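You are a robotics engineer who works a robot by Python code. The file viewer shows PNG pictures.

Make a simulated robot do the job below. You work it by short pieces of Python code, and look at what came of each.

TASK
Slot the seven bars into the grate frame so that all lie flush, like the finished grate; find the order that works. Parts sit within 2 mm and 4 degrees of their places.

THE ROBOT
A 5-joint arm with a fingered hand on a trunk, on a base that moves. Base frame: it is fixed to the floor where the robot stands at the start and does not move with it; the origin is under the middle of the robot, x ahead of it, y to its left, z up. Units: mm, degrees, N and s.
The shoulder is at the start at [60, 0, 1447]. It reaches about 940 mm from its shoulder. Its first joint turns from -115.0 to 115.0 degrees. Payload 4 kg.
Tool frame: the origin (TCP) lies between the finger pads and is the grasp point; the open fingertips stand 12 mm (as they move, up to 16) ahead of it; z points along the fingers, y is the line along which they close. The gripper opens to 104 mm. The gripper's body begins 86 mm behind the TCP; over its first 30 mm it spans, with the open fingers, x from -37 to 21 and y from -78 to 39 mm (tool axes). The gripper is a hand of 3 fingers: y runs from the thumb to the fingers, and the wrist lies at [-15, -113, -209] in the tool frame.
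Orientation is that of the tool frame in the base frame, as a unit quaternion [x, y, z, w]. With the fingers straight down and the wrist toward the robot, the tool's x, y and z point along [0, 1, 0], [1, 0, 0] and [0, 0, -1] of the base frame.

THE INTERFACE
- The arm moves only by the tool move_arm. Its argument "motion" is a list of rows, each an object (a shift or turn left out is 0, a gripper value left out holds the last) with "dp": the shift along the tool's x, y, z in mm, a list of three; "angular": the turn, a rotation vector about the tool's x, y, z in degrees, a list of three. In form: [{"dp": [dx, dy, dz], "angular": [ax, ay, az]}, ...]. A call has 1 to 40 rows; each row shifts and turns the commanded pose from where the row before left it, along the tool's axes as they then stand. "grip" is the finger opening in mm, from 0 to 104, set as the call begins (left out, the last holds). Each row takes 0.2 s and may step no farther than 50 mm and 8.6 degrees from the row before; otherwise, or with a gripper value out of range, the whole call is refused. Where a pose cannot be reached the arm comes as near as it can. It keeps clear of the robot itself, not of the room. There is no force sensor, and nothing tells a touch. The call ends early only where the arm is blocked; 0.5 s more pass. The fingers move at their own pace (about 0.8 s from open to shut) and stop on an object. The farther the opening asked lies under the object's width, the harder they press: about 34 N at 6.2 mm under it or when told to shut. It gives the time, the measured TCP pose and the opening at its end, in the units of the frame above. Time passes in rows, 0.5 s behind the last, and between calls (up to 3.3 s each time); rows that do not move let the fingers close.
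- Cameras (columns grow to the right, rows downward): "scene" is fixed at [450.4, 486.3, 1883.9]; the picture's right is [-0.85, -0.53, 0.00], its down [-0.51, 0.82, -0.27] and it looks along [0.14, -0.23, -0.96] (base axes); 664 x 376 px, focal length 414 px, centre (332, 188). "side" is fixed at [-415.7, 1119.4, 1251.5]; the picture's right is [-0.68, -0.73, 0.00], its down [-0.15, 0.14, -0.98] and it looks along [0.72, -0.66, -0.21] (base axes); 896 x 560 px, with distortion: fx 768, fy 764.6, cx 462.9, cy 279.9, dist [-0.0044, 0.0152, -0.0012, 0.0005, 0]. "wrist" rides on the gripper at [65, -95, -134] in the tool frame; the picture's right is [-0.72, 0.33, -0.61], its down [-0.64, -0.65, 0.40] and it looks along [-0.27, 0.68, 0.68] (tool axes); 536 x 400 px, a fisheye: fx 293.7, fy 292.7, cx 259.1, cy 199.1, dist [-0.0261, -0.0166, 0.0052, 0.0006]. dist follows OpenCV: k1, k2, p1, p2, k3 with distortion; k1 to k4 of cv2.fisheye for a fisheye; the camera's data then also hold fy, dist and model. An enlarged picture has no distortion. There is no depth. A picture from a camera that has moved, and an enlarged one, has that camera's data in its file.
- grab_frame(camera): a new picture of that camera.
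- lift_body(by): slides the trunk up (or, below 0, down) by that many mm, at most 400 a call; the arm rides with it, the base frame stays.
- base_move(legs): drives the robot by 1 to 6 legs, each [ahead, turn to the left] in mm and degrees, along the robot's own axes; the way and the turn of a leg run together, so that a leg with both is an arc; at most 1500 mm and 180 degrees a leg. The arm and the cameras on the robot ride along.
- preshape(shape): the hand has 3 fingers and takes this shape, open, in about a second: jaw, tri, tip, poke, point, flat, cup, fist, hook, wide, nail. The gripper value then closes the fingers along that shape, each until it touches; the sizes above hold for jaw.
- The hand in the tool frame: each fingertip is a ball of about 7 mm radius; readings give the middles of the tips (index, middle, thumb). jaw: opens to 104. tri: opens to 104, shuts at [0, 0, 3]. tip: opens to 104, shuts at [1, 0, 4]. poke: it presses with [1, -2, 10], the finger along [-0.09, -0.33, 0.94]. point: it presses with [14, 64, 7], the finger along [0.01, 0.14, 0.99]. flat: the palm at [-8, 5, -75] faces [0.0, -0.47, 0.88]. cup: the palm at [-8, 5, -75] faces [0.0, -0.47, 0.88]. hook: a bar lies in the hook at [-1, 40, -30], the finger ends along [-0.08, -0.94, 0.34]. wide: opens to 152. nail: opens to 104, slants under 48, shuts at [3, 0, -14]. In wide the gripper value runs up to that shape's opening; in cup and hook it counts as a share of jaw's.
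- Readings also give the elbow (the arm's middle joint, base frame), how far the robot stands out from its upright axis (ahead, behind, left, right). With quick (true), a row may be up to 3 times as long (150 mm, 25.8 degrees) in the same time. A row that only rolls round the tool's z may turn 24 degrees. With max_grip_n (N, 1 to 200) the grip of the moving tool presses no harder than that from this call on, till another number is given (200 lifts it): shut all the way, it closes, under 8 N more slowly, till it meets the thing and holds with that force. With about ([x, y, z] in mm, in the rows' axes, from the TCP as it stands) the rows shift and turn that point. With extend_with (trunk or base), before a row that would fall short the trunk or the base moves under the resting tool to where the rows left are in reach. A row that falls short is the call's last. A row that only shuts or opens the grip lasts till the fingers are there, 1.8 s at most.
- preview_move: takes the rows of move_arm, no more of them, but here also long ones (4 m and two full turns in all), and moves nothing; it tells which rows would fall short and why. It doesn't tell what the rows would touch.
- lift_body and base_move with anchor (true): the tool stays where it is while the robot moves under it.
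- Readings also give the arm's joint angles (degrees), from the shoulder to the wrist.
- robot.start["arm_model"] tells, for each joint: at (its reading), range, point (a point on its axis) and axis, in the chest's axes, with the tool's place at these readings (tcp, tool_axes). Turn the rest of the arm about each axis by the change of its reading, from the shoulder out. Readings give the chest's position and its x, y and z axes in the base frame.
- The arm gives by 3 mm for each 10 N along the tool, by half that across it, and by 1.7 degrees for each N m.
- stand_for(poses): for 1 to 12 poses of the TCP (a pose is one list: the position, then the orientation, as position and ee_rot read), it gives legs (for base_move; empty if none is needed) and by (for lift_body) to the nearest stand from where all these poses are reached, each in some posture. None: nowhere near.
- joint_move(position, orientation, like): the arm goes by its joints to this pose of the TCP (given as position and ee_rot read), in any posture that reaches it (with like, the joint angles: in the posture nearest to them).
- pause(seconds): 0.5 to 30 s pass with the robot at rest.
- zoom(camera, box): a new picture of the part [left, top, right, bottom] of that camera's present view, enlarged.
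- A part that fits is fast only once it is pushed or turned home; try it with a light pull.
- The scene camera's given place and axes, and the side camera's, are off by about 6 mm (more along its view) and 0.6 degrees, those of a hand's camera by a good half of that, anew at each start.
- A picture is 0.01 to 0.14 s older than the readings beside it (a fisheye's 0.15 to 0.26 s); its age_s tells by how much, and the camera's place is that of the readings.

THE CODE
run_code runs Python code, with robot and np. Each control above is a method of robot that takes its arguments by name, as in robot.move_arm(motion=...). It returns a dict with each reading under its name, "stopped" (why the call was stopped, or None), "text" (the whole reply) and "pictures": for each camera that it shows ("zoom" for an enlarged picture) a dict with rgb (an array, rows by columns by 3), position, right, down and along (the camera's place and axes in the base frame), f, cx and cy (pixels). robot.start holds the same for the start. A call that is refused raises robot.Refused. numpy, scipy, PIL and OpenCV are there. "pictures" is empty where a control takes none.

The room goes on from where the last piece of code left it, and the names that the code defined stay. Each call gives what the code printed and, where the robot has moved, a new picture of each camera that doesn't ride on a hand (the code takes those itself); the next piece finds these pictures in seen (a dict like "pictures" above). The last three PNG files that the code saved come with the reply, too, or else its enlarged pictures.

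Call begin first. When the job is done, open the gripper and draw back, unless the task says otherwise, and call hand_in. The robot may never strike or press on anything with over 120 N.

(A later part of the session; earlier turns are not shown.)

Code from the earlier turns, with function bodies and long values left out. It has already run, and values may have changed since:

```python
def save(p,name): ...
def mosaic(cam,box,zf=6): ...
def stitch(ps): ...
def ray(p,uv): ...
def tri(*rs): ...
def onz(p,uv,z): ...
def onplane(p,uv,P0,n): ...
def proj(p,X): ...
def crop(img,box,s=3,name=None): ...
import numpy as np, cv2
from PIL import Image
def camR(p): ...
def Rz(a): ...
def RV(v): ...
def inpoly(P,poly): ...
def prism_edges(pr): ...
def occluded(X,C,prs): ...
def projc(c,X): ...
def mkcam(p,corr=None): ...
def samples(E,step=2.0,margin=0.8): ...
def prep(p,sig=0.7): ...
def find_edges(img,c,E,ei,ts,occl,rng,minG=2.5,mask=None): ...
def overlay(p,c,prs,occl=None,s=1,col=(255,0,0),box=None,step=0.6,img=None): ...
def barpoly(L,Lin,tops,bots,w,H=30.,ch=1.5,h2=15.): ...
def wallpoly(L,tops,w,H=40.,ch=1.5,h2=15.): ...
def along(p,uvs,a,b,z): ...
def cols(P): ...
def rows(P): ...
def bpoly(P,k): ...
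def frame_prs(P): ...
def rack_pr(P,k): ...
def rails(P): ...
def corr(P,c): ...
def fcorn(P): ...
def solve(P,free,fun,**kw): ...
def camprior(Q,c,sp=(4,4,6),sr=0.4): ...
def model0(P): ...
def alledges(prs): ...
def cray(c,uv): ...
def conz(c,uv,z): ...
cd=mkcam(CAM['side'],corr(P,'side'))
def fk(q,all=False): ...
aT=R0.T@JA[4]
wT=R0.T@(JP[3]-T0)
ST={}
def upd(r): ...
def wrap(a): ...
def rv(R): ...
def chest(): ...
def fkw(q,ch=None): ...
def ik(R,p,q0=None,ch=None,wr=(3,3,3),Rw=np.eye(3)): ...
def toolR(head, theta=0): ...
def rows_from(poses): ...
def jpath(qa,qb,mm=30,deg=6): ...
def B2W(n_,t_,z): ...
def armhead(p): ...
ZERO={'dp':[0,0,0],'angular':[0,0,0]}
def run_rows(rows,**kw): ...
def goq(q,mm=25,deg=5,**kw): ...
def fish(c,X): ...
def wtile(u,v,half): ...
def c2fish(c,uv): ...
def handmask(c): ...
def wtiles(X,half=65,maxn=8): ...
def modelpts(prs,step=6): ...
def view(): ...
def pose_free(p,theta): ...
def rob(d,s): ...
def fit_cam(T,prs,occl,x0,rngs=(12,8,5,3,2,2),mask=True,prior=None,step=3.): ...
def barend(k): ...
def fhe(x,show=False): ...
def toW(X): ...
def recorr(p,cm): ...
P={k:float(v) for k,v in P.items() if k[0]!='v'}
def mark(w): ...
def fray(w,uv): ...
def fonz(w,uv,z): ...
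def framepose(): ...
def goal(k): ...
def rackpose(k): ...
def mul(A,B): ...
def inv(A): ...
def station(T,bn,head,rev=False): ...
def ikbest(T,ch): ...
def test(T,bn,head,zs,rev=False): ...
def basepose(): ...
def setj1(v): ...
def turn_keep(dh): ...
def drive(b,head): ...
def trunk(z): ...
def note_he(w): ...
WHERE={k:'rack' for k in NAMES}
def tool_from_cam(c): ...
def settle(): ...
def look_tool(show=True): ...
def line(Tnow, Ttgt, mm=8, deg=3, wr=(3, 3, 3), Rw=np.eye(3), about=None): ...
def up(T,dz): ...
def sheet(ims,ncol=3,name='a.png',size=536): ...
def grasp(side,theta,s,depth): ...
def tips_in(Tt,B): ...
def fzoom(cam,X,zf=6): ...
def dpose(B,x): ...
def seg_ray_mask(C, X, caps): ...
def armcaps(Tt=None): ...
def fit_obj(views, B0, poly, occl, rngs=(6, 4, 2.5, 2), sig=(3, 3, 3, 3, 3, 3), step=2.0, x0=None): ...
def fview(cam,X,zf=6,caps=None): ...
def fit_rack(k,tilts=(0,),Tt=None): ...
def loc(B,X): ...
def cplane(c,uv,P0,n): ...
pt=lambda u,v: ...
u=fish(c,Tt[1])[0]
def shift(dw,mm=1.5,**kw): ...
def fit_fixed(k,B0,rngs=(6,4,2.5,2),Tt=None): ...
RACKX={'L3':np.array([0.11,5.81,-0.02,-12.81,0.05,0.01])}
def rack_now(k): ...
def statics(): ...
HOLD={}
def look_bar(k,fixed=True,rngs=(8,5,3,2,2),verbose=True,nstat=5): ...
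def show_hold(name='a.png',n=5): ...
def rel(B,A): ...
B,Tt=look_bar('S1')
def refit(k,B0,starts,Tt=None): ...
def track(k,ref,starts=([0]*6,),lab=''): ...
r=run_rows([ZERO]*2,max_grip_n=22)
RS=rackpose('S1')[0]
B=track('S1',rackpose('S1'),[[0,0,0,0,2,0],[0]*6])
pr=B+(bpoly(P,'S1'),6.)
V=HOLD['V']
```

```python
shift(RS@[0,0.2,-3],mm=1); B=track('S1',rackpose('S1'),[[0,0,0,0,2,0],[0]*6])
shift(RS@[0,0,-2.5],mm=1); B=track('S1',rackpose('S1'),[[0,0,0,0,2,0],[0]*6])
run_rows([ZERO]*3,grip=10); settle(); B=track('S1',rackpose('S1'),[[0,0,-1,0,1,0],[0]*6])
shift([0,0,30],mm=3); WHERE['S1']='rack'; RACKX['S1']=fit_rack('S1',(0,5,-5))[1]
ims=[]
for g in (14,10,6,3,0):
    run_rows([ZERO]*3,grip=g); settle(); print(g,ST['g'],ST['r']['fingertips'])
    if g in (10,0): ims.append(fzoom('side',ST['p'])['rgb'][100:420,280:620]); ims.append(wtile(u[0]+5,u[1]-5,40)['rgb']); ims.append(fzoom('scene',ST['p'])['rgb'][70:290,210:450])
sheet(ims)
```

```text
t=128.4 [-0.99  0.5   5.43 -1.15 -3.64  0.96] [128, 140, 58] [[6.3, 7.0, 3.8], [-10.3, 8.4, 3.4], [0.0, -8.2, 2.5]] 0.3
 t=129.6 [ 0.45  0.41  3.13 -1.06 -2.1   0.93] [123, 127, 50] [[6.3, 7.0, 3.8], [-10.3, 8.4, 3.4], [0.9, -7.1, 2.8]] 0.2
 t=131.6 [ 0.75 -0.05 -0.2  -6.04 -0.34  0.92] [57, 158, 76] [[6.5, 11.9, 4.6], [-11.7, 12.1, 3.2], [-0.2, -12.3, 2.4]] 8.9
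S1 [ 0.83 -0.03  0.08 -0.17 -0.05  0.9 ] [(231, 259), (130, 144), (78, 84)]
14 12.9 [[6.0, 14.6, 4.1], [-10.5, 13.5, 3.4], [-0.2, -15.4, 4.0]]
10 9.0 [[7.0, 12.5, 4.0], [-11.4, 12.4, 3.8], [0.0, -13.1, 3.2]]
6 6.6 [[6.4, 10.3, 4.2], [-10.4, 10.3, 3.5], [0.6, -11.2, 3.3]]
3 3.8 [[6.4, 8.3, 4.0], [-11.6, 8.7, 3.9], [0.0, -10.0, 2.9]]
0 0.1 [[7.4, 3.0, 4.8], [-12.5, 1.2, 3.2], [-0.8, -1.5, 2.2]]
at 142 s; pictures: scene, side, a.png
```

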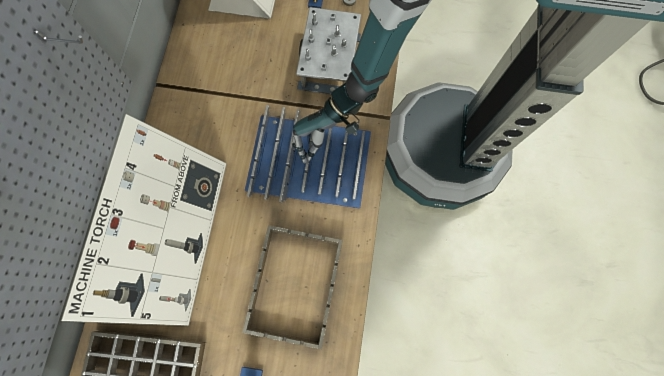

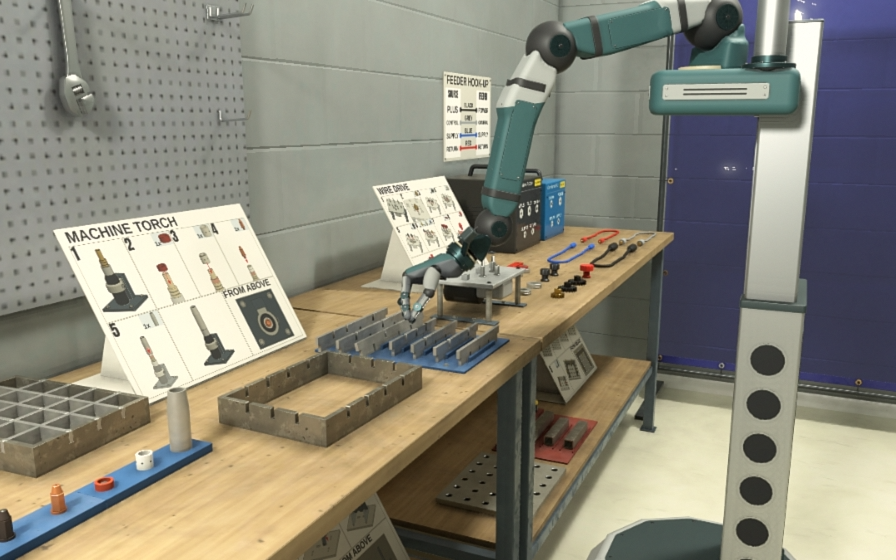

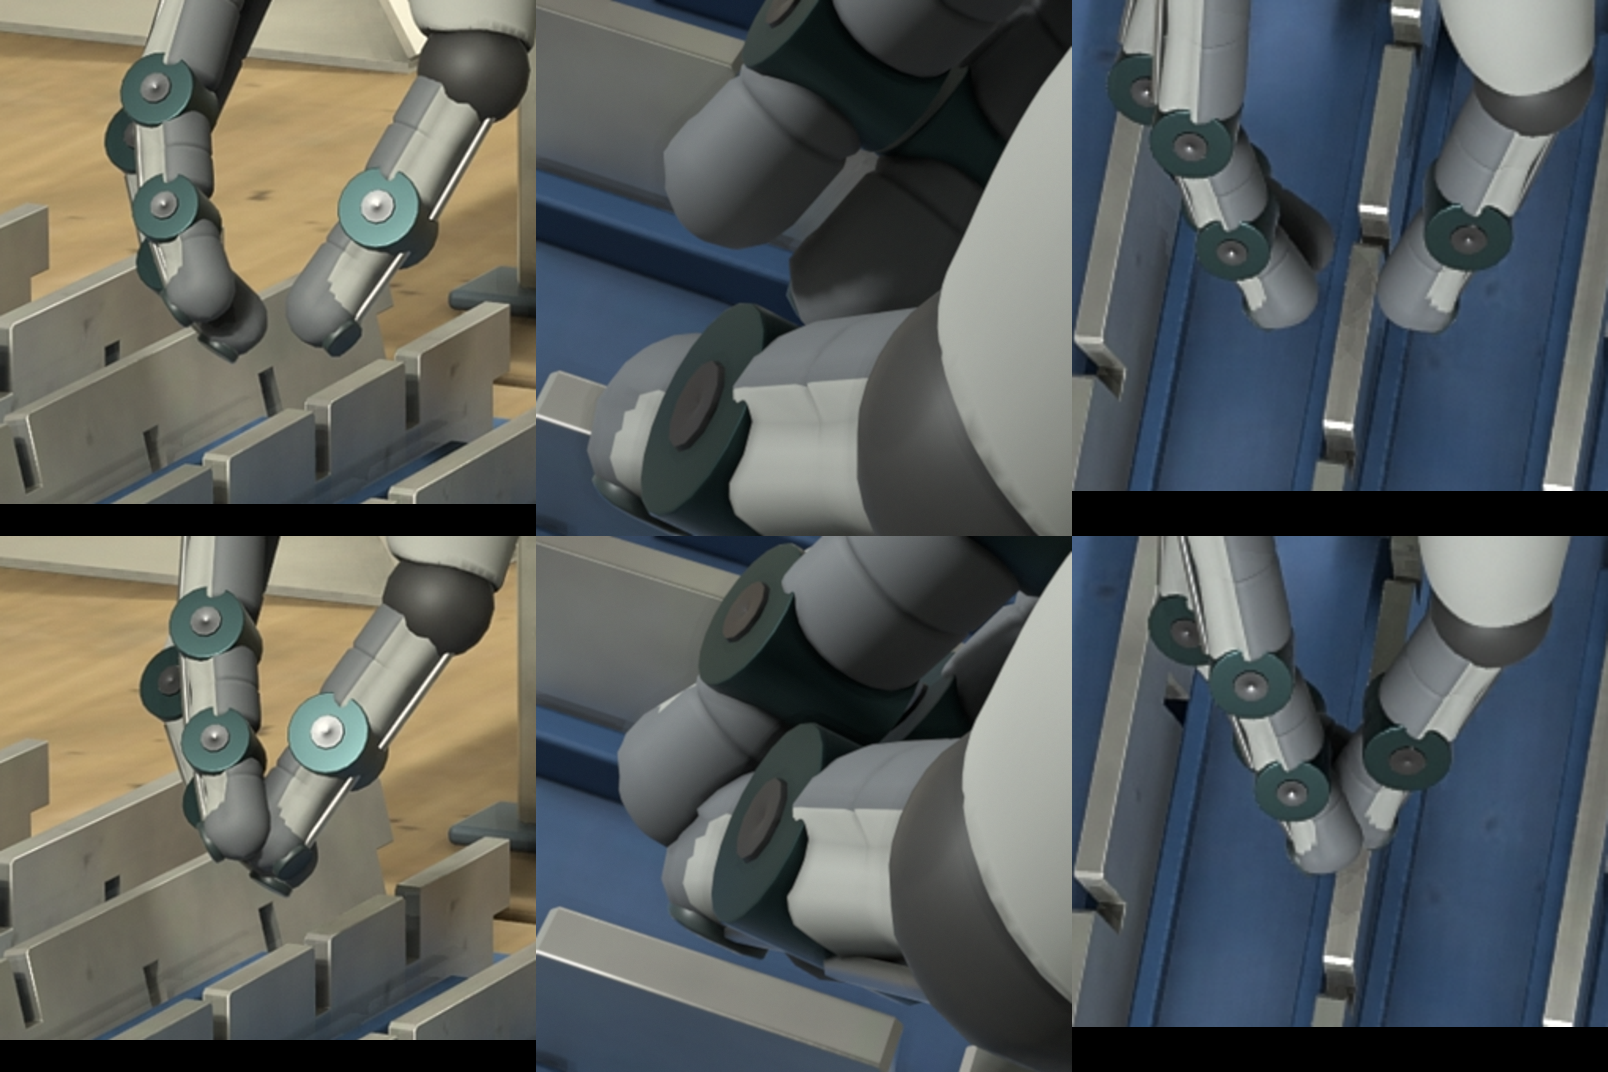

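```python
def carry(roll=None):
    q=np.array([ST['q'][0],45,125,-35,ST['q'][4] if roll is None else roll]); goq(q,mm=30,deg=4)
def best_theta(Bpose,side,s,depth,lo,hi):
    best=None
    for th in np.arange(lo,hi+.01,0.5):
        T=mul(Bpose,grasp(side,th,s,depth)); a=T[0]@aT; wv=T[1]+T[0]@wT
        e=abs(wrap(np.degrees(np.arctan2(a[1],a[0]))-armhead(wv)))
        if best is None or e<best[0]: best=(e,th)
    return best[1]
run_rows([ZERO],grip=13); shift([0,0,60],mm=10); carry()
turn_keep(90)
th=best_theta(rack_now('S1'),-1,11,2.5,-45,-10); print(th,basepose())
Tg=mul(rack_now('S1'),grasp(-1,th,11,2.5))
q,ep,er=ikbest(up(Tg,110),chest()); print(q,ep,er)
setj1(q[0]); goq(q)
rows_,ep,er,q=line((ST['R'],ST['p']),up(Tg,25),mm=12); print(ep,er); run_rows(rows_+[ZERO])
Tt,w,T,x=look_tool(); print(rel(Tt,Tg))
```

```text
-25.5 (array([ 366.7, -360.2]), np.float64(114.16843942890164))
[ 60.5   79.22  83.96 -27.22  38.46] [ 0. -0. -0.] [0.05 0.07 0.08]
[ 0. -0.  0.] [0. 0. 0.]
inl 1026 1386 vision-reading: dp(bench) [-0.19 -0.36 -0.2 ] dr [ 0.04 -0.18 -0.08]
[ 10.75  -0.23 -21.74  -0.03   0.12   0.12]
at 167 s; pictures: scene, side, 386_zoom.png, 387_zoom.png, 388_zoom.png
```

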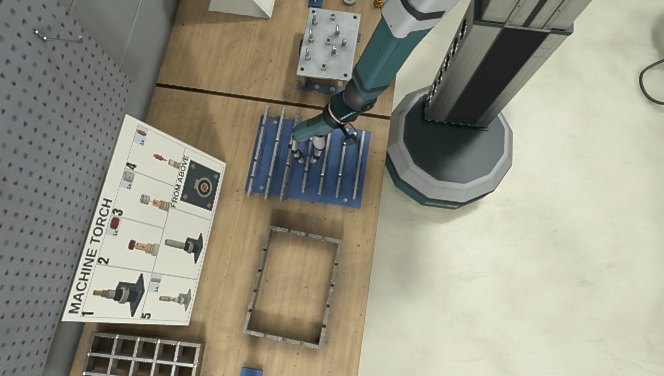

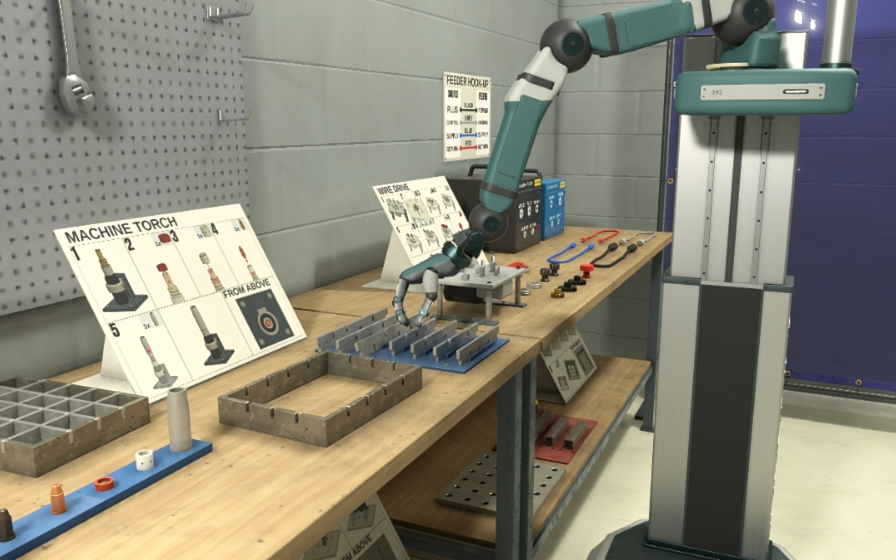

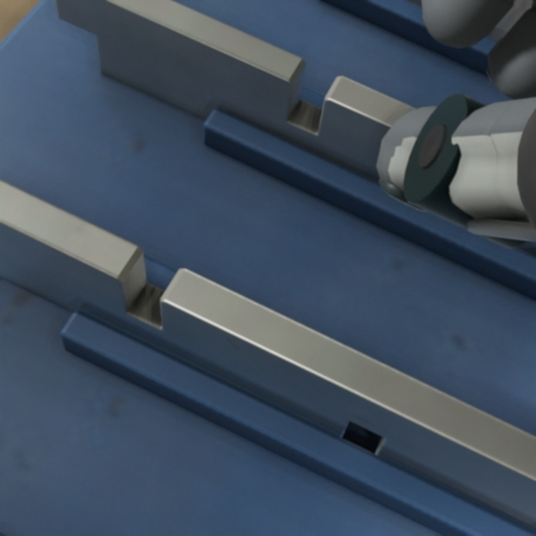

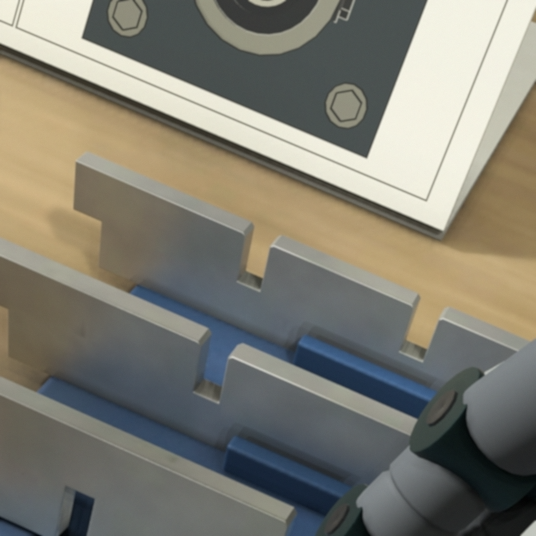

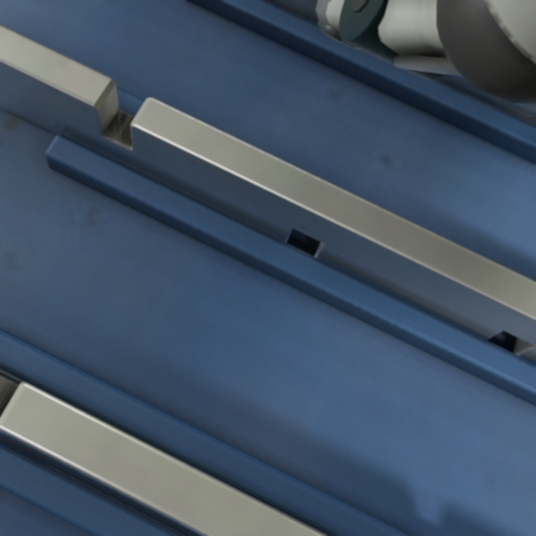

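```python
def blank(): Image.fromarray(robot.grab_frame(camera='wrist')['pictures']['wrist']['rgb']).save('a.png')
Tg=mul(rack_now('S1'),grasp(-1,th,11,3.0))
rows_,ep,er,q=line(Tt,Tg,mm=4); run_rows(rows_+[ZERO],grip=11)
Tt,w,T,x=look_tool(); print(tips_in(Tt,rack_now('S1')),ST['r']['fingertips'])
run_rows([ZERO]*3,grip=2.0,max_grip_n=200); settle(); WHERE['S1']='hand'; HOLD['G']=mul(inv((ST['R'],ST['p'])),rack_now('S1'))
B=track('S1',rackpose('S1'),lab='closed')
shift([0,0,5],mm=1.5); B=track('S1',rackpose('S1'),lab='lifted')
for i in range(5):
    upd(robot.pause(seconds=2)); B=track('S1',rackpose('S1'))
print(tips_in((ST['R'],ST['p']),B)); save(HOLD['V'][0][0],'a.png')
```

```text
inl 877 1253 vision-reading: dp(bench) [-0.63 -0.04 -0.75] dr [ 0.07 -0.21 -0.06]
[[ 18.62 -13.3   -4.51]
 [  2.88 -12.47 -12.62]
 [ 13.14  15.01  -6.61]] [[6.0, 13.7, 4.0], [-11.7, 12.9, 4.5], [0.1, -14.6, 3.5]]
closed t=170.9 [-0.24 -1.    0.08  2.   -0.06  0.83] [121, 114, 31] [[6.2, 8.3, 3.4], [-11.6, 7.8, 2.9], [0.3, -6.4, 2.4]] 1.8
lifted t=172.0 [-0.83 -1.03  3.24  1.95 -1.6   0.88] [135, 118, 30] [[6.2, 8.3, 3.4], [-11.6, 7.8, 2.9], [0.3, -6.4, 2.4]] 1.8
 t=174.0 [-0.31 -0.65  3.58  1.17 -1.92  0.91] [138, 123, 36] [[6.2, 8.3, 3.4], [-9.0, 8.3, 2.9], [0.3, -6.4, 2.4]] 1.9
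 t=176.0 [-0.32 -0.62  3.43  1.05 -1.93  0.92] [138, 123, 37] [[6.2, 8.3, 3.4], [-9.0, 8.3, 2.9], [0.3, -6.4, 2.4]] 1.9
 t=178.0 [ 0.04  0.12  3.29  1.26 -2.12  0.08] [141, 116, 29] [[7.2, 7.8, 4.2], [-12.6, 8.1, 2.9], [1.6, -7.3, 2.1]] 1.9
 t=180.0 [-0.57  0.21  3.1   1.3  -2.05  0.04] [140, 112, 31] [[6.0, 7.5, 4.4], [-13.8, 8.0, 3.1], [0.2, -7.0, 1.9]] 1.5
 t=182.0 [-0.49  0.36  3.11  0.75 -2.07  0.17] [134, 115, 36] [[6.0, 7.5, 4.4], [-11.1, 8.4, 2.7], [0.2, -7.0, 1.9]] 2.1
[[ 20.72  -7.3   -4.8 ]
 [  4.36  -8.55 -10.01]
 [ 14.17   7.09  -5.03]]
at 182 s; pictures: scene, side, a.png
```

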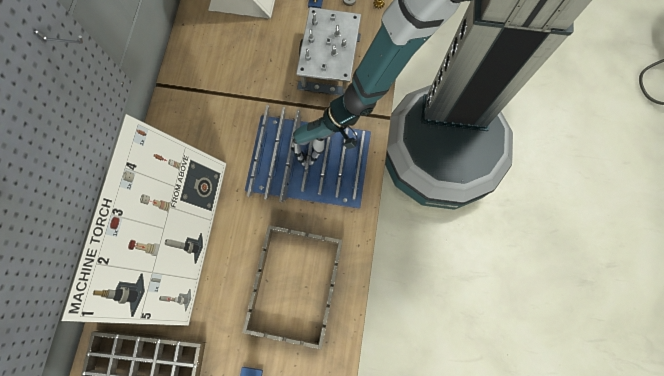

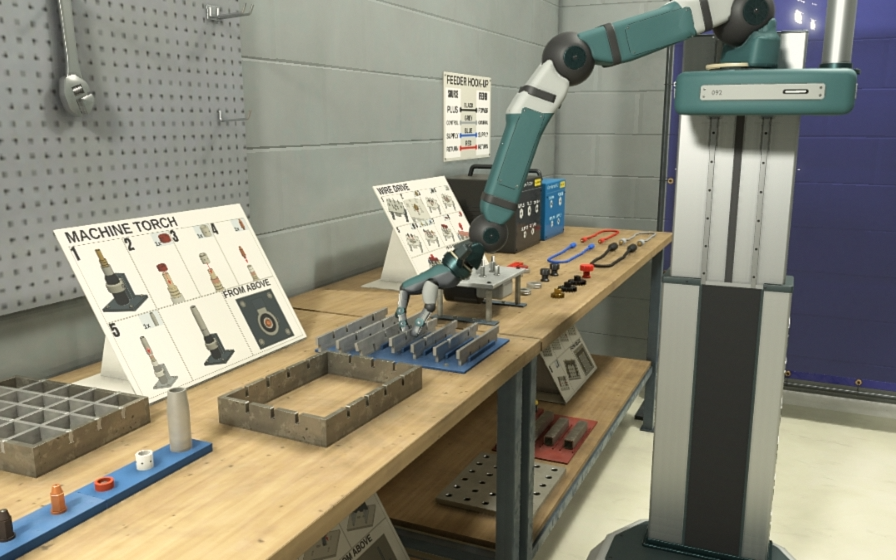

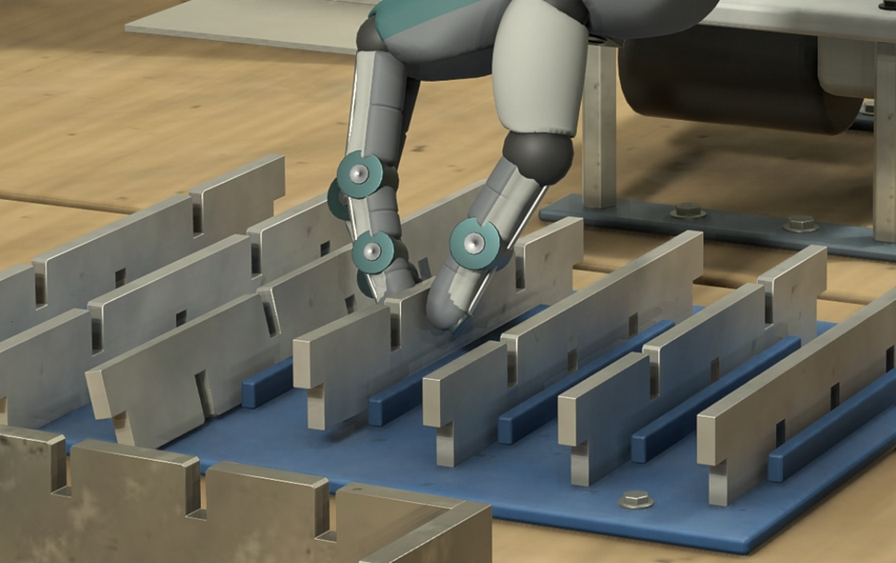

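```python
def quick(k,ref,lab='',starts=([0]*6,)):
    Tt=(ST['R'],ST['p']); B0=mul(Tt,HOLD['G']); poly=bpoly(P,k); caps=armcaps(); V=[fview('side',B0[1],zf=5,caps=caps),fview('scene',B0[1],zf=4,caps=caps)]; oc=statics()+rails(P); best=None
    for x0 in starts:
        res=fit_obj(V,dpose(B0,x0),poly,oc,rngs=(12,8,5,3,2),sig=(9,9,9,10,10,10)); sc=sum(i for i,_ in res[2])
        if best is None or sc>best[0]: best=(sc,res)
    res=best[1]; HOLD['G']=mul(inv(Tt),res[0]); HOLD['B']=res[0]; HOLD['V']=V
    print(lab,'t=%.1f'%ST['r']['clock'],rel(res[0],ref),[i for i,_ in res[2]],ST['r']['fingertips'],ST['g']); return res[0]
def trial(k,Tg,lift=7.5,n=4,dt=1.0,**kw):
    # set down, loosen, re-seat the tool, grip, lift, watch
    dz=(HOLD['B'][1]-rackpose(k)[1])[2]; shift([0,0,-max(dz-0.5,0)],mm=1.5); run_rows([ZERO]*2,grip=10); settle()
    WHERE[k]='rack'; RACKX[k]=fit_rack(k,(0,))[1]
    Tt,w,T,x=look_tool(); rows_,ep,er,q=line(Tt,Tg(),mm=3); run_rows(rows_+[ZERO])
    run_rows([ZERO]*4,**kw); WHERE[k]='hand'; HOLD['G']=mul(inv((ST['R'],ST['p'])),rack_now(k)); quick(k,rackpose(k),'closed')
    shift([0,0,lift],mm=2.5); quick(k,rackpose(k),'lifted',[[0]*6,[0,0,-1,0,-2.5,0]])
    for i in range(n): upd(robot.pause(seconds=dt)); quick(k,rackpose(k))
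    print(tips_in((ST['R'],ST['p']),HOLD['B']))
for F in (7,12):
    print('F',F); trial('S1',lambda: mul(rackpose('S1'),grasp(-1,th,11,2.5)),grip=0,max_grip_n=F)
save(HOLD['V'][0][0],'a.png')
```

```text
F 7
S1 [-2.78  1.89  0.18 -6.   -0.07  0.08] [(96, 132), (148, 169), (47, 53)]
inl 907 1326 vision-reading: dp(bench) [-0.36  0.72 -0.1 ] dr [-0.03 -0.01  0.11]
closed t=186.7 [-2.67 -0.26  0.06  0.52 -0.09  0.09] [124, 131] [[6.2, 9.0, 3.7], [-11.1, 10.1, 3.1], [-0.9, -8.5, 2.9]] 3.6
lifted t=187.6 [-3.47 -0.82  6.26 -0.27 -4.22  0.26] [143, 144] [[5.7, 8.5, 3.2], [-11.1, 10.1, 3.1], [-0.9, -8.5, 2.9]] 4.7
 t=188.6 [-3.39 -0.92  6.37 -0.07 -4.29  0.22] [143, 145] [[5.7, 8.5, 3.2], [-11.1, 10.1, 3.1], [-0.9, -8.5, 2.9]] 4.7
 t=189.6 [-3.58 -1.18  6.34  0.86 -4.21  0.37] [143, 140] [[6.9, 8.9, 3.9], [-11.1, 10.1, 3.1], [-0.9, -8.5, 2.9]] 5.1
 t=190.6 [-3.69 -1.3   6.44  0.87 -4.31  0.26] [142, 146] [[6.9, 8.9, 3.9], [-11.1, 10.1, 3.1], [-0.9, -8.5, 2.9]] 5.1
 t=191.6 [-3.68 -1.31  6.47  0.87 -4.3   0.27] [138, 146] [[6.9, 8.9, 3.9], [-11.1, 10.1, 3.1], [-0.9, -8.5, 2.9]] 5.1
[[23.04 -7.98 -3.49]
 [ 6.01 -9.29 -9.34]
 [15.37  9.38 -5.6 ]]
F 12
S1 [-3.94 -0.57  0.04 -0.02 -0.09  0.4 ] [(128, 138), (144, 158), (55, 57)]
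inl 927 1300 vision-reading: dp(bench) [-0.1   0.4   0.82] dr [ 0.02 -0.06  0.07]
closed t=196.8 [-3.93 -0.65  0.06  0.21 -0.08  0.54] [128, 126] [[6.0, 7.5, 5.3], [-11.3, 9.7, 3.6], [-0.8, -7.6, 2.4]] 0.1
lifted t=198.1 [-3.73 -0.97  5.4   0.84 -3.59  0.62] [140, 143] [[6.8, 8.6, 5.2], [-11.3, 9.7, 3.6], [-0.8, -7.6, 2.4]] 0.1
 t=199.1 [-3.73 -1.03  5.42  0.89 -3.62  0.56] [144, 141] [[6.8, 8.6, 5.2], [-11.3, 9.7, 3.6], [-0.8, -7.6, 2.4]] 0.1
 t=200.1 [-3.69 -1.02  5.46  0.94 -3.62  0.56] [141, 141] [[6.8, 8.6, 5.2], [-11.3, 9.7, 3.6], [-0.8, -7.6, 2.4]] 0.1
 t=201.1 [-4.35 -1.    5.26  0.93 -3.48  0.61] [142, 139] [[4.9, 8.2, 4.5], [-11.3, 9.7, 3.6], [-0.8, -7.6, 2.4]] 0.1
 t=202.1 [-4.41 -1.    5.23  0.93 -3.48  0.64] [143, 142] [[4.9, 8.2, 4.5], [-11.3, 9.7, 3.6], [-0.8, -7.6, 2.4]] 0.1
[[21.73 -8.23 -4.14]
 [ 6.4  -9.71 -9.45]
 [15.74  7.6  -4.54]]
at 202 s; pictures: scene, side, a.png
```

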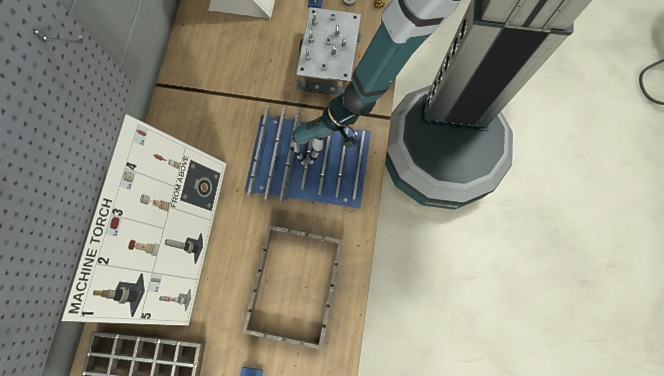

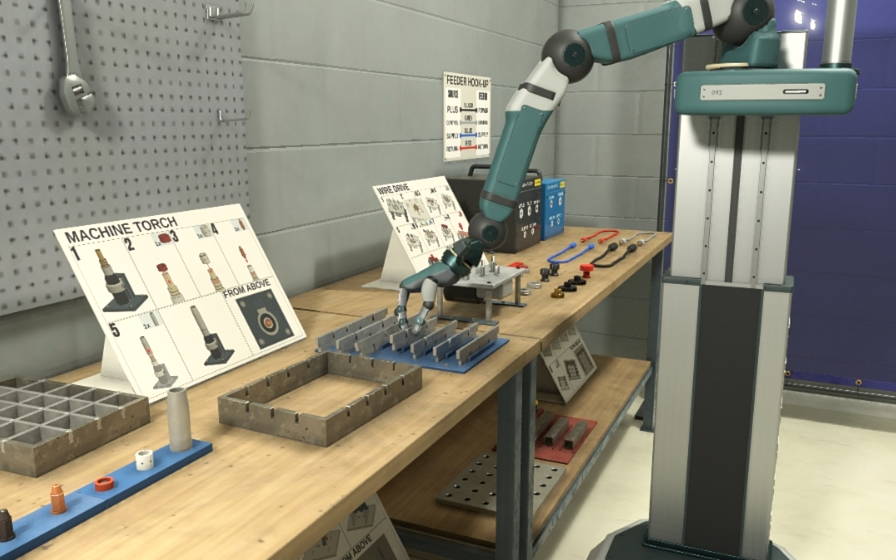

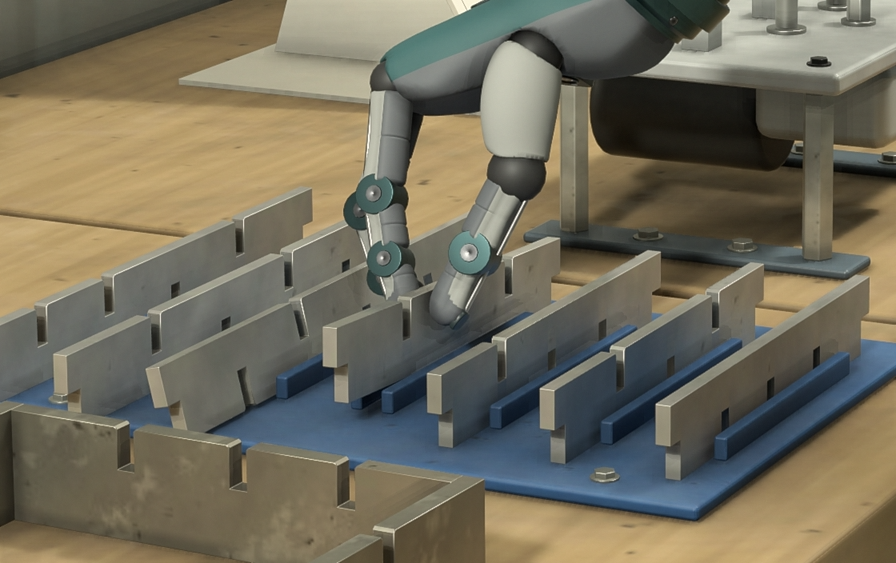

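```python
shift([0,0,-5],mm=1.5); run_rows([ZERO]*2,grip=10); settle(); shift([0,0,25],mm=3); WHERE['S1']='rack'; RACKX['S1']=fit_rack('S1',(0,6,-6))[1]
shift([0,0,70],mm=10)
# turn the hand so that the side camera looks along the tool's x
qs=ST['q'].copy(); ims=[]; best=None
for q5 in np.arange(-60,100,5):
  for dq in np.arange(-30,31,5):
    q=qs+[0,0,0,dq,0]; q[4]=q5; R,p=fkw(q); d=cd['C']-p; d/=np.linalg.norm(d); e=abs(R[:,0]@d)
    if p[2]>930 and (best is None or e>best[0]): best=(e,q,p)
print(best); goq(best[1])
for sh in ('jaw','tri','tip'):
    if sh!='jaw': upd(robot.preshape(shape=sh))
    run_rows([ZERO]*6,grip=6); settle(); print(sh,ST['g'],ST['r']['fingertips'])
    ims.append(fzoom('side',ST['p']+[0,0,10])['rgb'][90:410,270:590])
    ims.append(wtile(u[0]+10,u[1]-10,50)['rgb'])
sheet(ims[0::2]+ims[1::2],size=480)
```

```text
S1 [-4.63 -0.02  0.09 -0.19 -0.07  0.87] [(215, 239), (130, 151), (62, 64)]
(np.float64(0.9985055021858104), array([ 60.7,  81.1,  82.4, -57.3,  10. ]), array([ 737.92,  266.14, 1036.81]))
jaw 3.8 [[5.8, 10.0, 5.3], [-10.8, 10.2, 3.9], [-0.4, -10.9, 3.8]]
tri 6.6 [[8.8, 9.8, 4.2], [-8.9, 10.4, 4.1], [-0.8, -11.2, 3.2]]
tip 8.3 [[0.9, 10.4, 4.6], [-8.8, -3.5, -46.6], [-0.2, -11.4, 3.6]]
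at 222 s; pictures: scene, side, a.png
```

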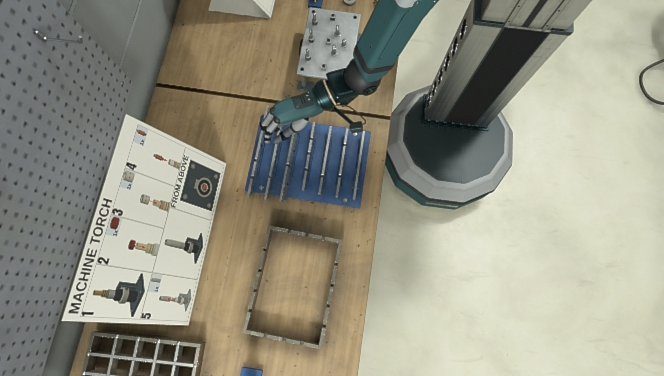

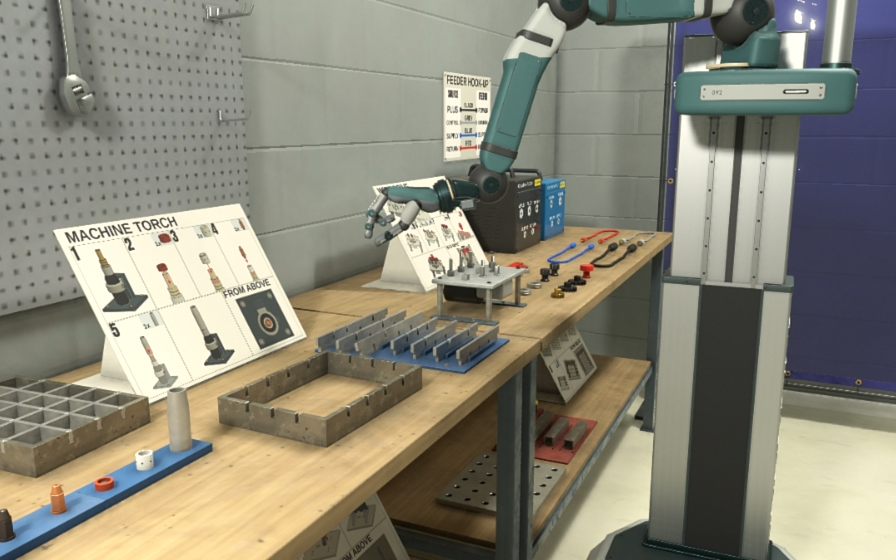

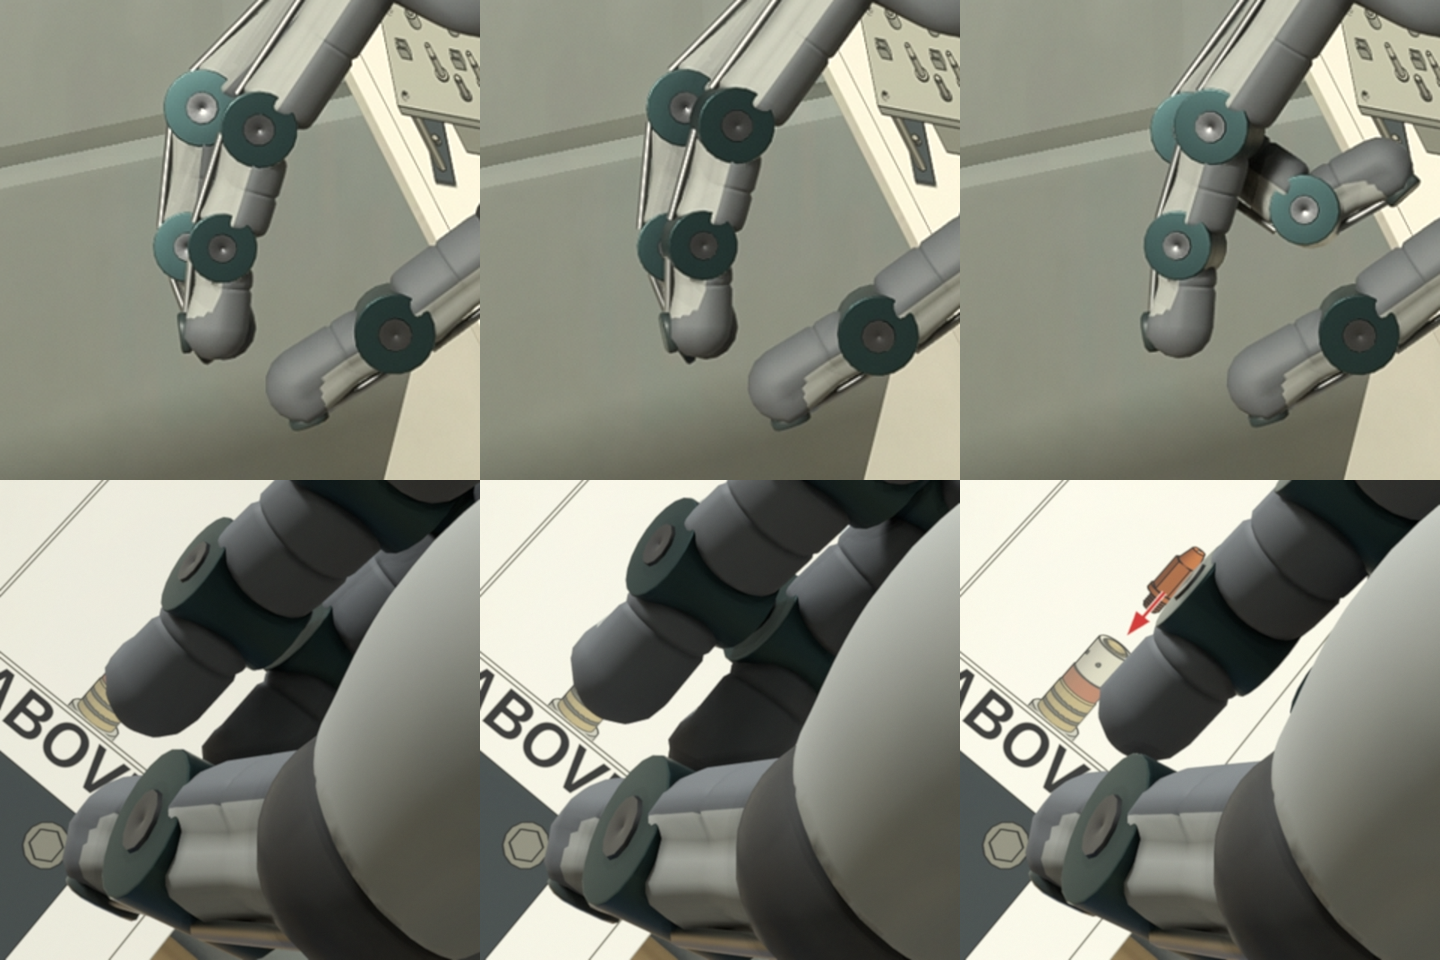

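```python
upd(robot.preshape(shape='tri')); run_rows([ZERO]*5,grip=11)
Tg=mul(rack_now('S1'),grasp(-1,th,11,3.5))
q,ep,er=ikbest(up(Tg,90),chest()); goq(q)
rows_,ep,er,q=line((ST['R'],ST['p']),up(Tg,20),mm=12); run_rows(rows_+[ZERO])
Tt,w,T,x=look_tool(); rows_,ep,er,q=line(Tt,Tg,mm=4); print(er); run_rows(rows_+[ZERO])
Tt,w,T,x=look_tool(); print(tips_in(Tt,rack_now('S1')),ST['r']['fingertips'])
k='S1'
run_rows([ZERO]*4,grip=0,max_grip_n=25); WHERE[k]='hand'; HOLD['G']=mul(inv((ST['R'],ST['p'])),rack_now(k)); quick(k,rackpose(k),'closed')
shift([0,0,8.5],mm=2.5); quick(k,rackpose(k),'lifted',[[0]*6,[0,0,-1,0,-2.5,0]])
for i in range(5): upd(robot.pause(seconds=2)); quick(k,rackpose(k))
print(tips_in((ST['R'],ST['p']),HOLD['B'])); save(HOLD['V'][0][0],'a.png')
```

```text
inl 1004 1388 vision-reading: dp(bench) [ 0.6  -0.96 -0.23] dr [0.06 0.11 0.09]
[-0.13 -0.17 -0.19]
inl 907 1284 vision-reading: dp(bench) [-1.33 -0.12  0.7 ] dr [ 0.   -0.14 -0.03]
[[ 19.77 -12.26  -3.14]
 [  4.03 -12.06 -10.08]
 [ 11.32  14.54  -5.16]] [[8.0, 12.4, 4.3], [-9.2, 12.2, 3.9], [-0.5, -14.4, 2.5]]
closed t=234.5 [-4.58  0.68  0.29 -0.91 -0.21  0.48] [126, 117] [[9.2, 6.7, 3.8], [-6.9, 6.3, 2.8], [0.5, -8.7, 1.9]] 0.2
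lifted t=235.6 [-5.25  1.21  7.09 -0.78 -2.13  0.03] [140, 126] [[7.7, 7.2, 4.5], [-5.5, 7.4, 2.7], [1.0, -8.0, 3.3]] 0.2
 t=237.6 [-6.05  0.96  6.35 -0.36 -3.1   0.  ] [142, 120] [[7.7, 7.2, 4.5], [-12.6, 7.7, 3.0], [-0.3, -8.6, 2.1]] 2.4
 t=239.6 [-5.58  0.72  6.19  0.01 -4.16  0.02] [145, 123] [[7.8, 7.8, 4.1], [-10.8, 6.4, 3.1], [-0.1, -7.8, 2.8]] 1.3
 t=241.6 [-5.83  0.81  6.14 -0.07 -4.13  0.02] [145, 120] [[8.6, 7.0, 3.8], [-10.8, 6.4, 3.1], [0.1, -8.1, 2.4]] 1.3
 t=243.6 [-6.06  0.89  6.08 -0.35 -4.09  0.04] [145, 120] [[8.6, 7.0, 3.8], [-10.8, 6.4, 3.1], [-0.4, -7.8, 2.0]] 1.3
 t=245.6 [-6.14  0.83  6.06 -0.27 -4.08  0.08] [144, 120] [[8.6, 7.0, 3.8], [-10.8, 6.4, 3.1], [-0.4, -7.8, 2.0]] 1.3
[[22.4  -7.88 -2.81]
 [ 4.04 -7.5  -9.14]
 [13.17  6.81 -4.36]]
at 246 s; pictures: scene, side, a.png
```

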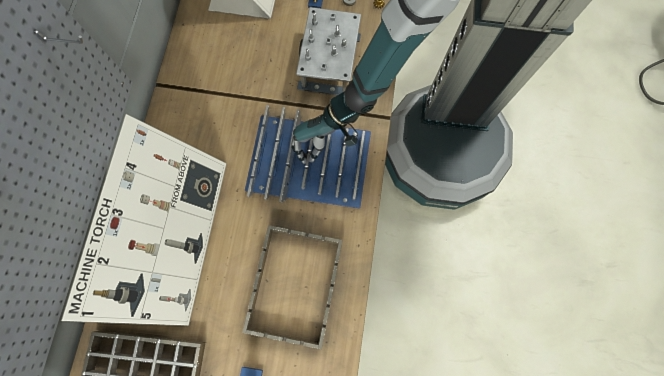

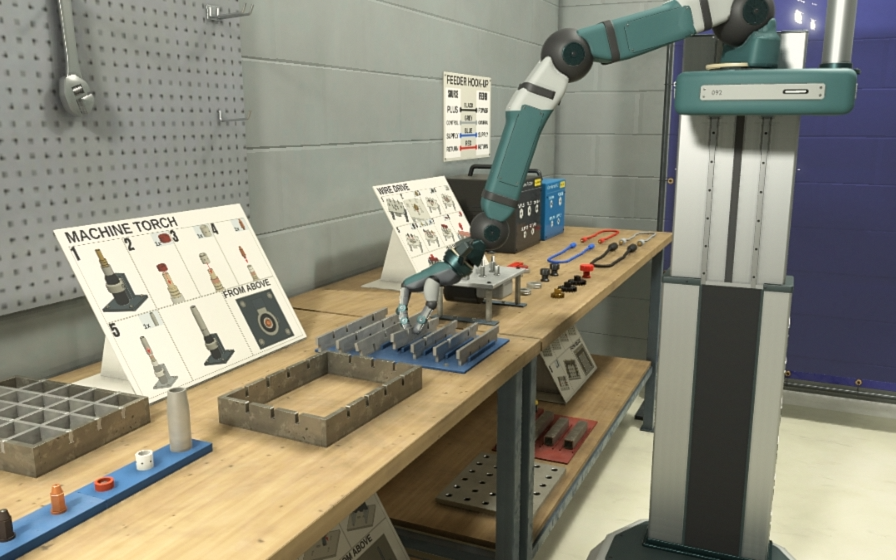

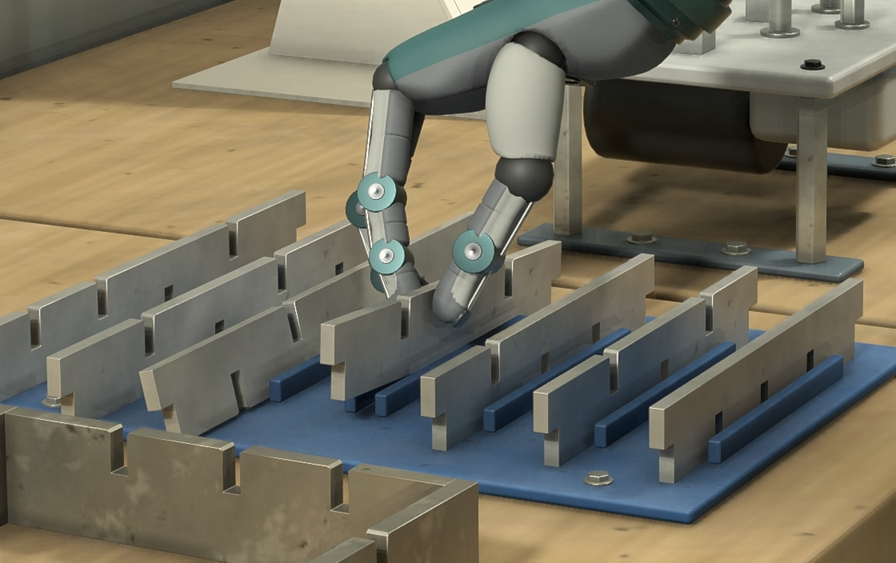

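```python
print('F 25 centre'); trial('S1',lambda: mul((rackpose('S1')[0],rackpose('S1')[1]+rackpose('S1')[0]@[RACKX['S1'][0],0,0]),grasp(-1,th,-1.3,4.0)),lift=8,n=6,dt=2.5,grip=0,max_grip_n=25)
save(HOLD['V'][0][0],'a.png')
```

```text
F 25 centre
S1 [-3.02  0.52  0.24 -6.21 -0.09  0.06] [(33, 72), (104, 126), (48, 57)]
inl 935 1290 vision-reading: dp(bench) [ 0.52 -1.07  0.13] dr [ 0.07  0.07 -0.04]
closed t=252.5 [-5.28 -0.39  0.08 -1.27 -0.07  0.28] [115, 130] [[8.0, 7.1, 4.0], [-9.0, 6.3, 2.9], [0.0, -7.5, 2.1]] 2.6
lifted t=253.7 [-5.03 -0.81  7.68  0.9   0.5   0.93] [137, 130] [[8.0, 7.1, 4.0], [-5.9, 5.8, 2.4], [0.0, -7.5, 2.1]] 0.2
 t=256.2 [-5.09 -1.05  7.83  1.44  0.57  0.93] [133, 128] [[8.0, 7.1, 4.0], [-7.8, 6.2, 2.8], [0.0, -7.5, 2.1]] 0.5
 t=258.7 [-5.14 -1.03  7.8   1.59  0.67  0.86] [134, 131] [[8.0, 7.1, 4.0], [-7.8, 6.2, 2.8], [0.0, -7.5, 2.1]] 0.5
 t=261.2 [-5.18 -1.02  7.74  1.59  0.67  0.86] [132, 130] [[8.0, 7.1, 4.0], [-7.8, 6.2, 2.8], [0.0, -7.5, 2.1]] 0.5
 t=263.7 [-5.2  -1.03  7.74  1.57  0.67  0.86] [131, 132] [[8.0, 7.1, 4.0], [-7.8, 6.2, 2.8], [0.0, -7.5, 2.1]] 0.5
 t=266.2 [-5.44 -1.09  7.8   1.55 -0.01  0.93] [133, 130] [[8.8, 7.2, 4.0], [-7.8, 6.2, 2.8], [0.0, -7.5, 2.1]] 1.0
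 t=268.7 [-5.1  -1.52  7.96  2.38 -0.01  0.93] [133, 132] [[8.8, 7.2, 4.0], [-7.8, 6.2, 2.8], [0.0, -7.5, 2.1]] 1.1
[[10.55 -6.78 -3.5 ]
 [-4.96 -5.71 -9.53]
 [ 2.09  8.   -6.17]]
at 269 s; pictures: scene, side, a.png
```

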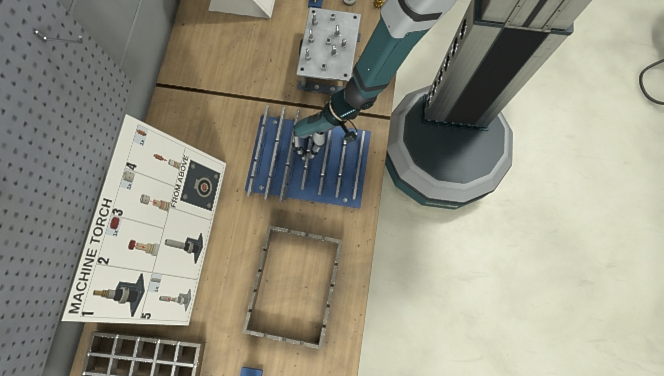

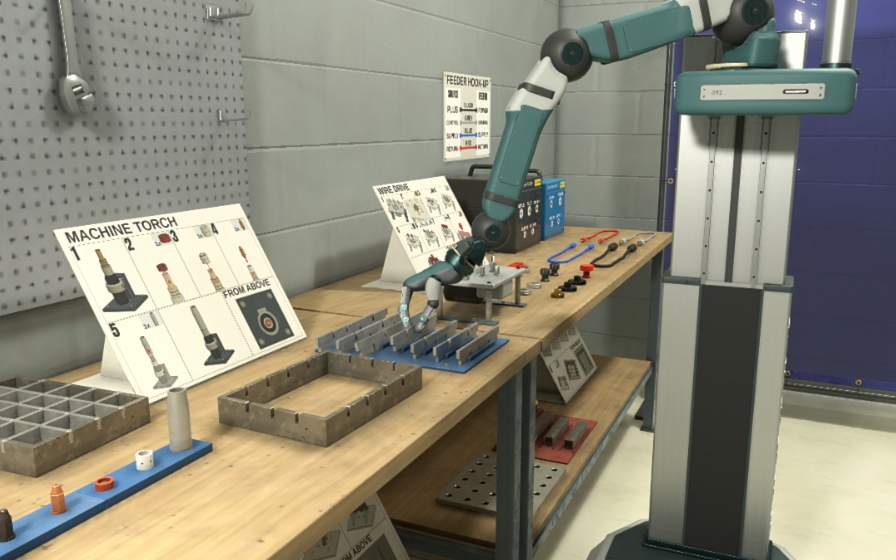

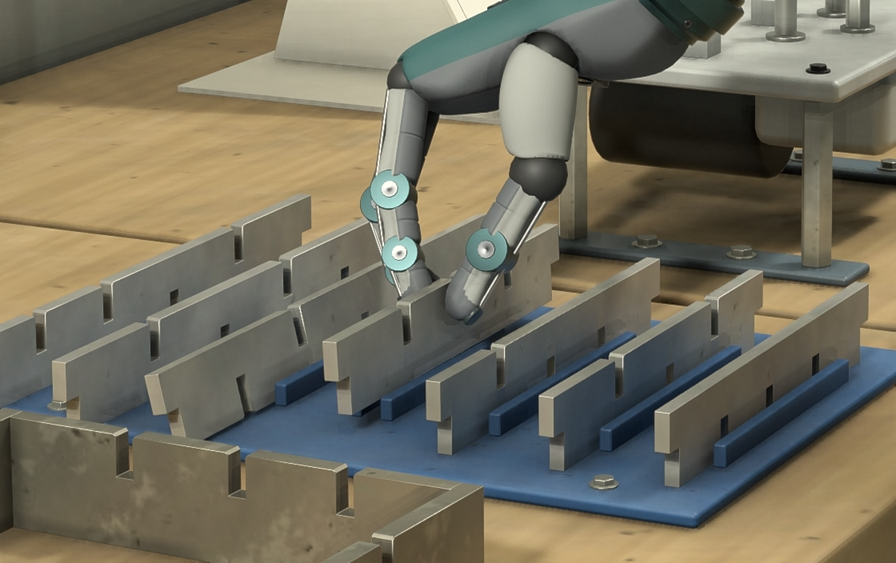

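```python
k='S1'
shift([0,0,5],mm=2.5); quick(k,rackpose(k),'lifted',[[0]*6,[0,0,0,0,0,3],[0,0,0,0,0,6]])
for i in range(7): upd(robot.pause(seconds=2.5)); quick(k,rackpose(k),starts=[[0]*6,[0,0,0,0,0,3],[0,0,0,0,0,-3]])
print(tips_in((ST['R'],ST['p']),HOLD['B'])); save(HOLD['V'][0][0],'a.png')
```

```text
lifted t=269.6 [-4.87 -1.03 13.52  3.07  0.15  2.47] [157, 141] [[9.7, 7.2, 4.3], [-7.8, 6.2, 2.8], [1.5, -8.4, 1.6]] 0.1
 t=272.1 [-4.67 -1.19 13.48  3.06  0.16  2.52] [159, 143] [[9.7, 7.2, 4.3], [-7.8, 6.2, 2.8], [1.5, -8.4, 1.6]] 0.1
 t=274.6 [-4.45 -1.18 13.55  3.36  0.26  1.68] [162, 142] [[9.7, 7.2, 4.3], [-7.8, 6.2, 2.8], [1.5, -8.4, 1.6]] 0.1
 t=277.1 [-4.38 -0.71 13.59  1.89 -0.38  3.11] [159, 135] [[11.4, 5.9, 3.6], [-7.8, 6.2, 2.8], [1.5, -8.4, 1.6]] 0.0
 t=279.6 [-4.03 -1.84 12.9   7.83 -3.22 -1.78] [184, 145] [[8.9, 7.6, 3.4], [-9.7, 6.7, 3.7], [2.0, -7.7, 2.3]] 0.0
 t=282.1 [-5.6  -0.7  12.52  3.9  -2.82  0.74] [171, 143] [[9.6, 6.7, 4.2], [-10.8, 6.4, 4.1], [-0.4, -9.4, 2.7]] 0.6
 t=284.6 [-8.17  0.23 11.34  7.   -4.74  2.85] [46, 31] [[8.3, 3.3, 3.1], [-7.2, 6.8, 2.8], [-7.6, -8.9, 1.9]] 0.0
 t=287.1 [-5.27 -2.51 10.6   2.81 -4.01  0.48] [102, 58] [[5.8, 5.5, 3.0], [-7.5, 4.0, 1.9], [0.5, -9.1, 2.5]] 0.4
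[[ 7.45 -5.07 -2.46]
 [-5.33 -3.66 -6.33]
 [ 2.46  9.47 -4.7 ]]
at 287 s; pictures: scene, side, a.png
```

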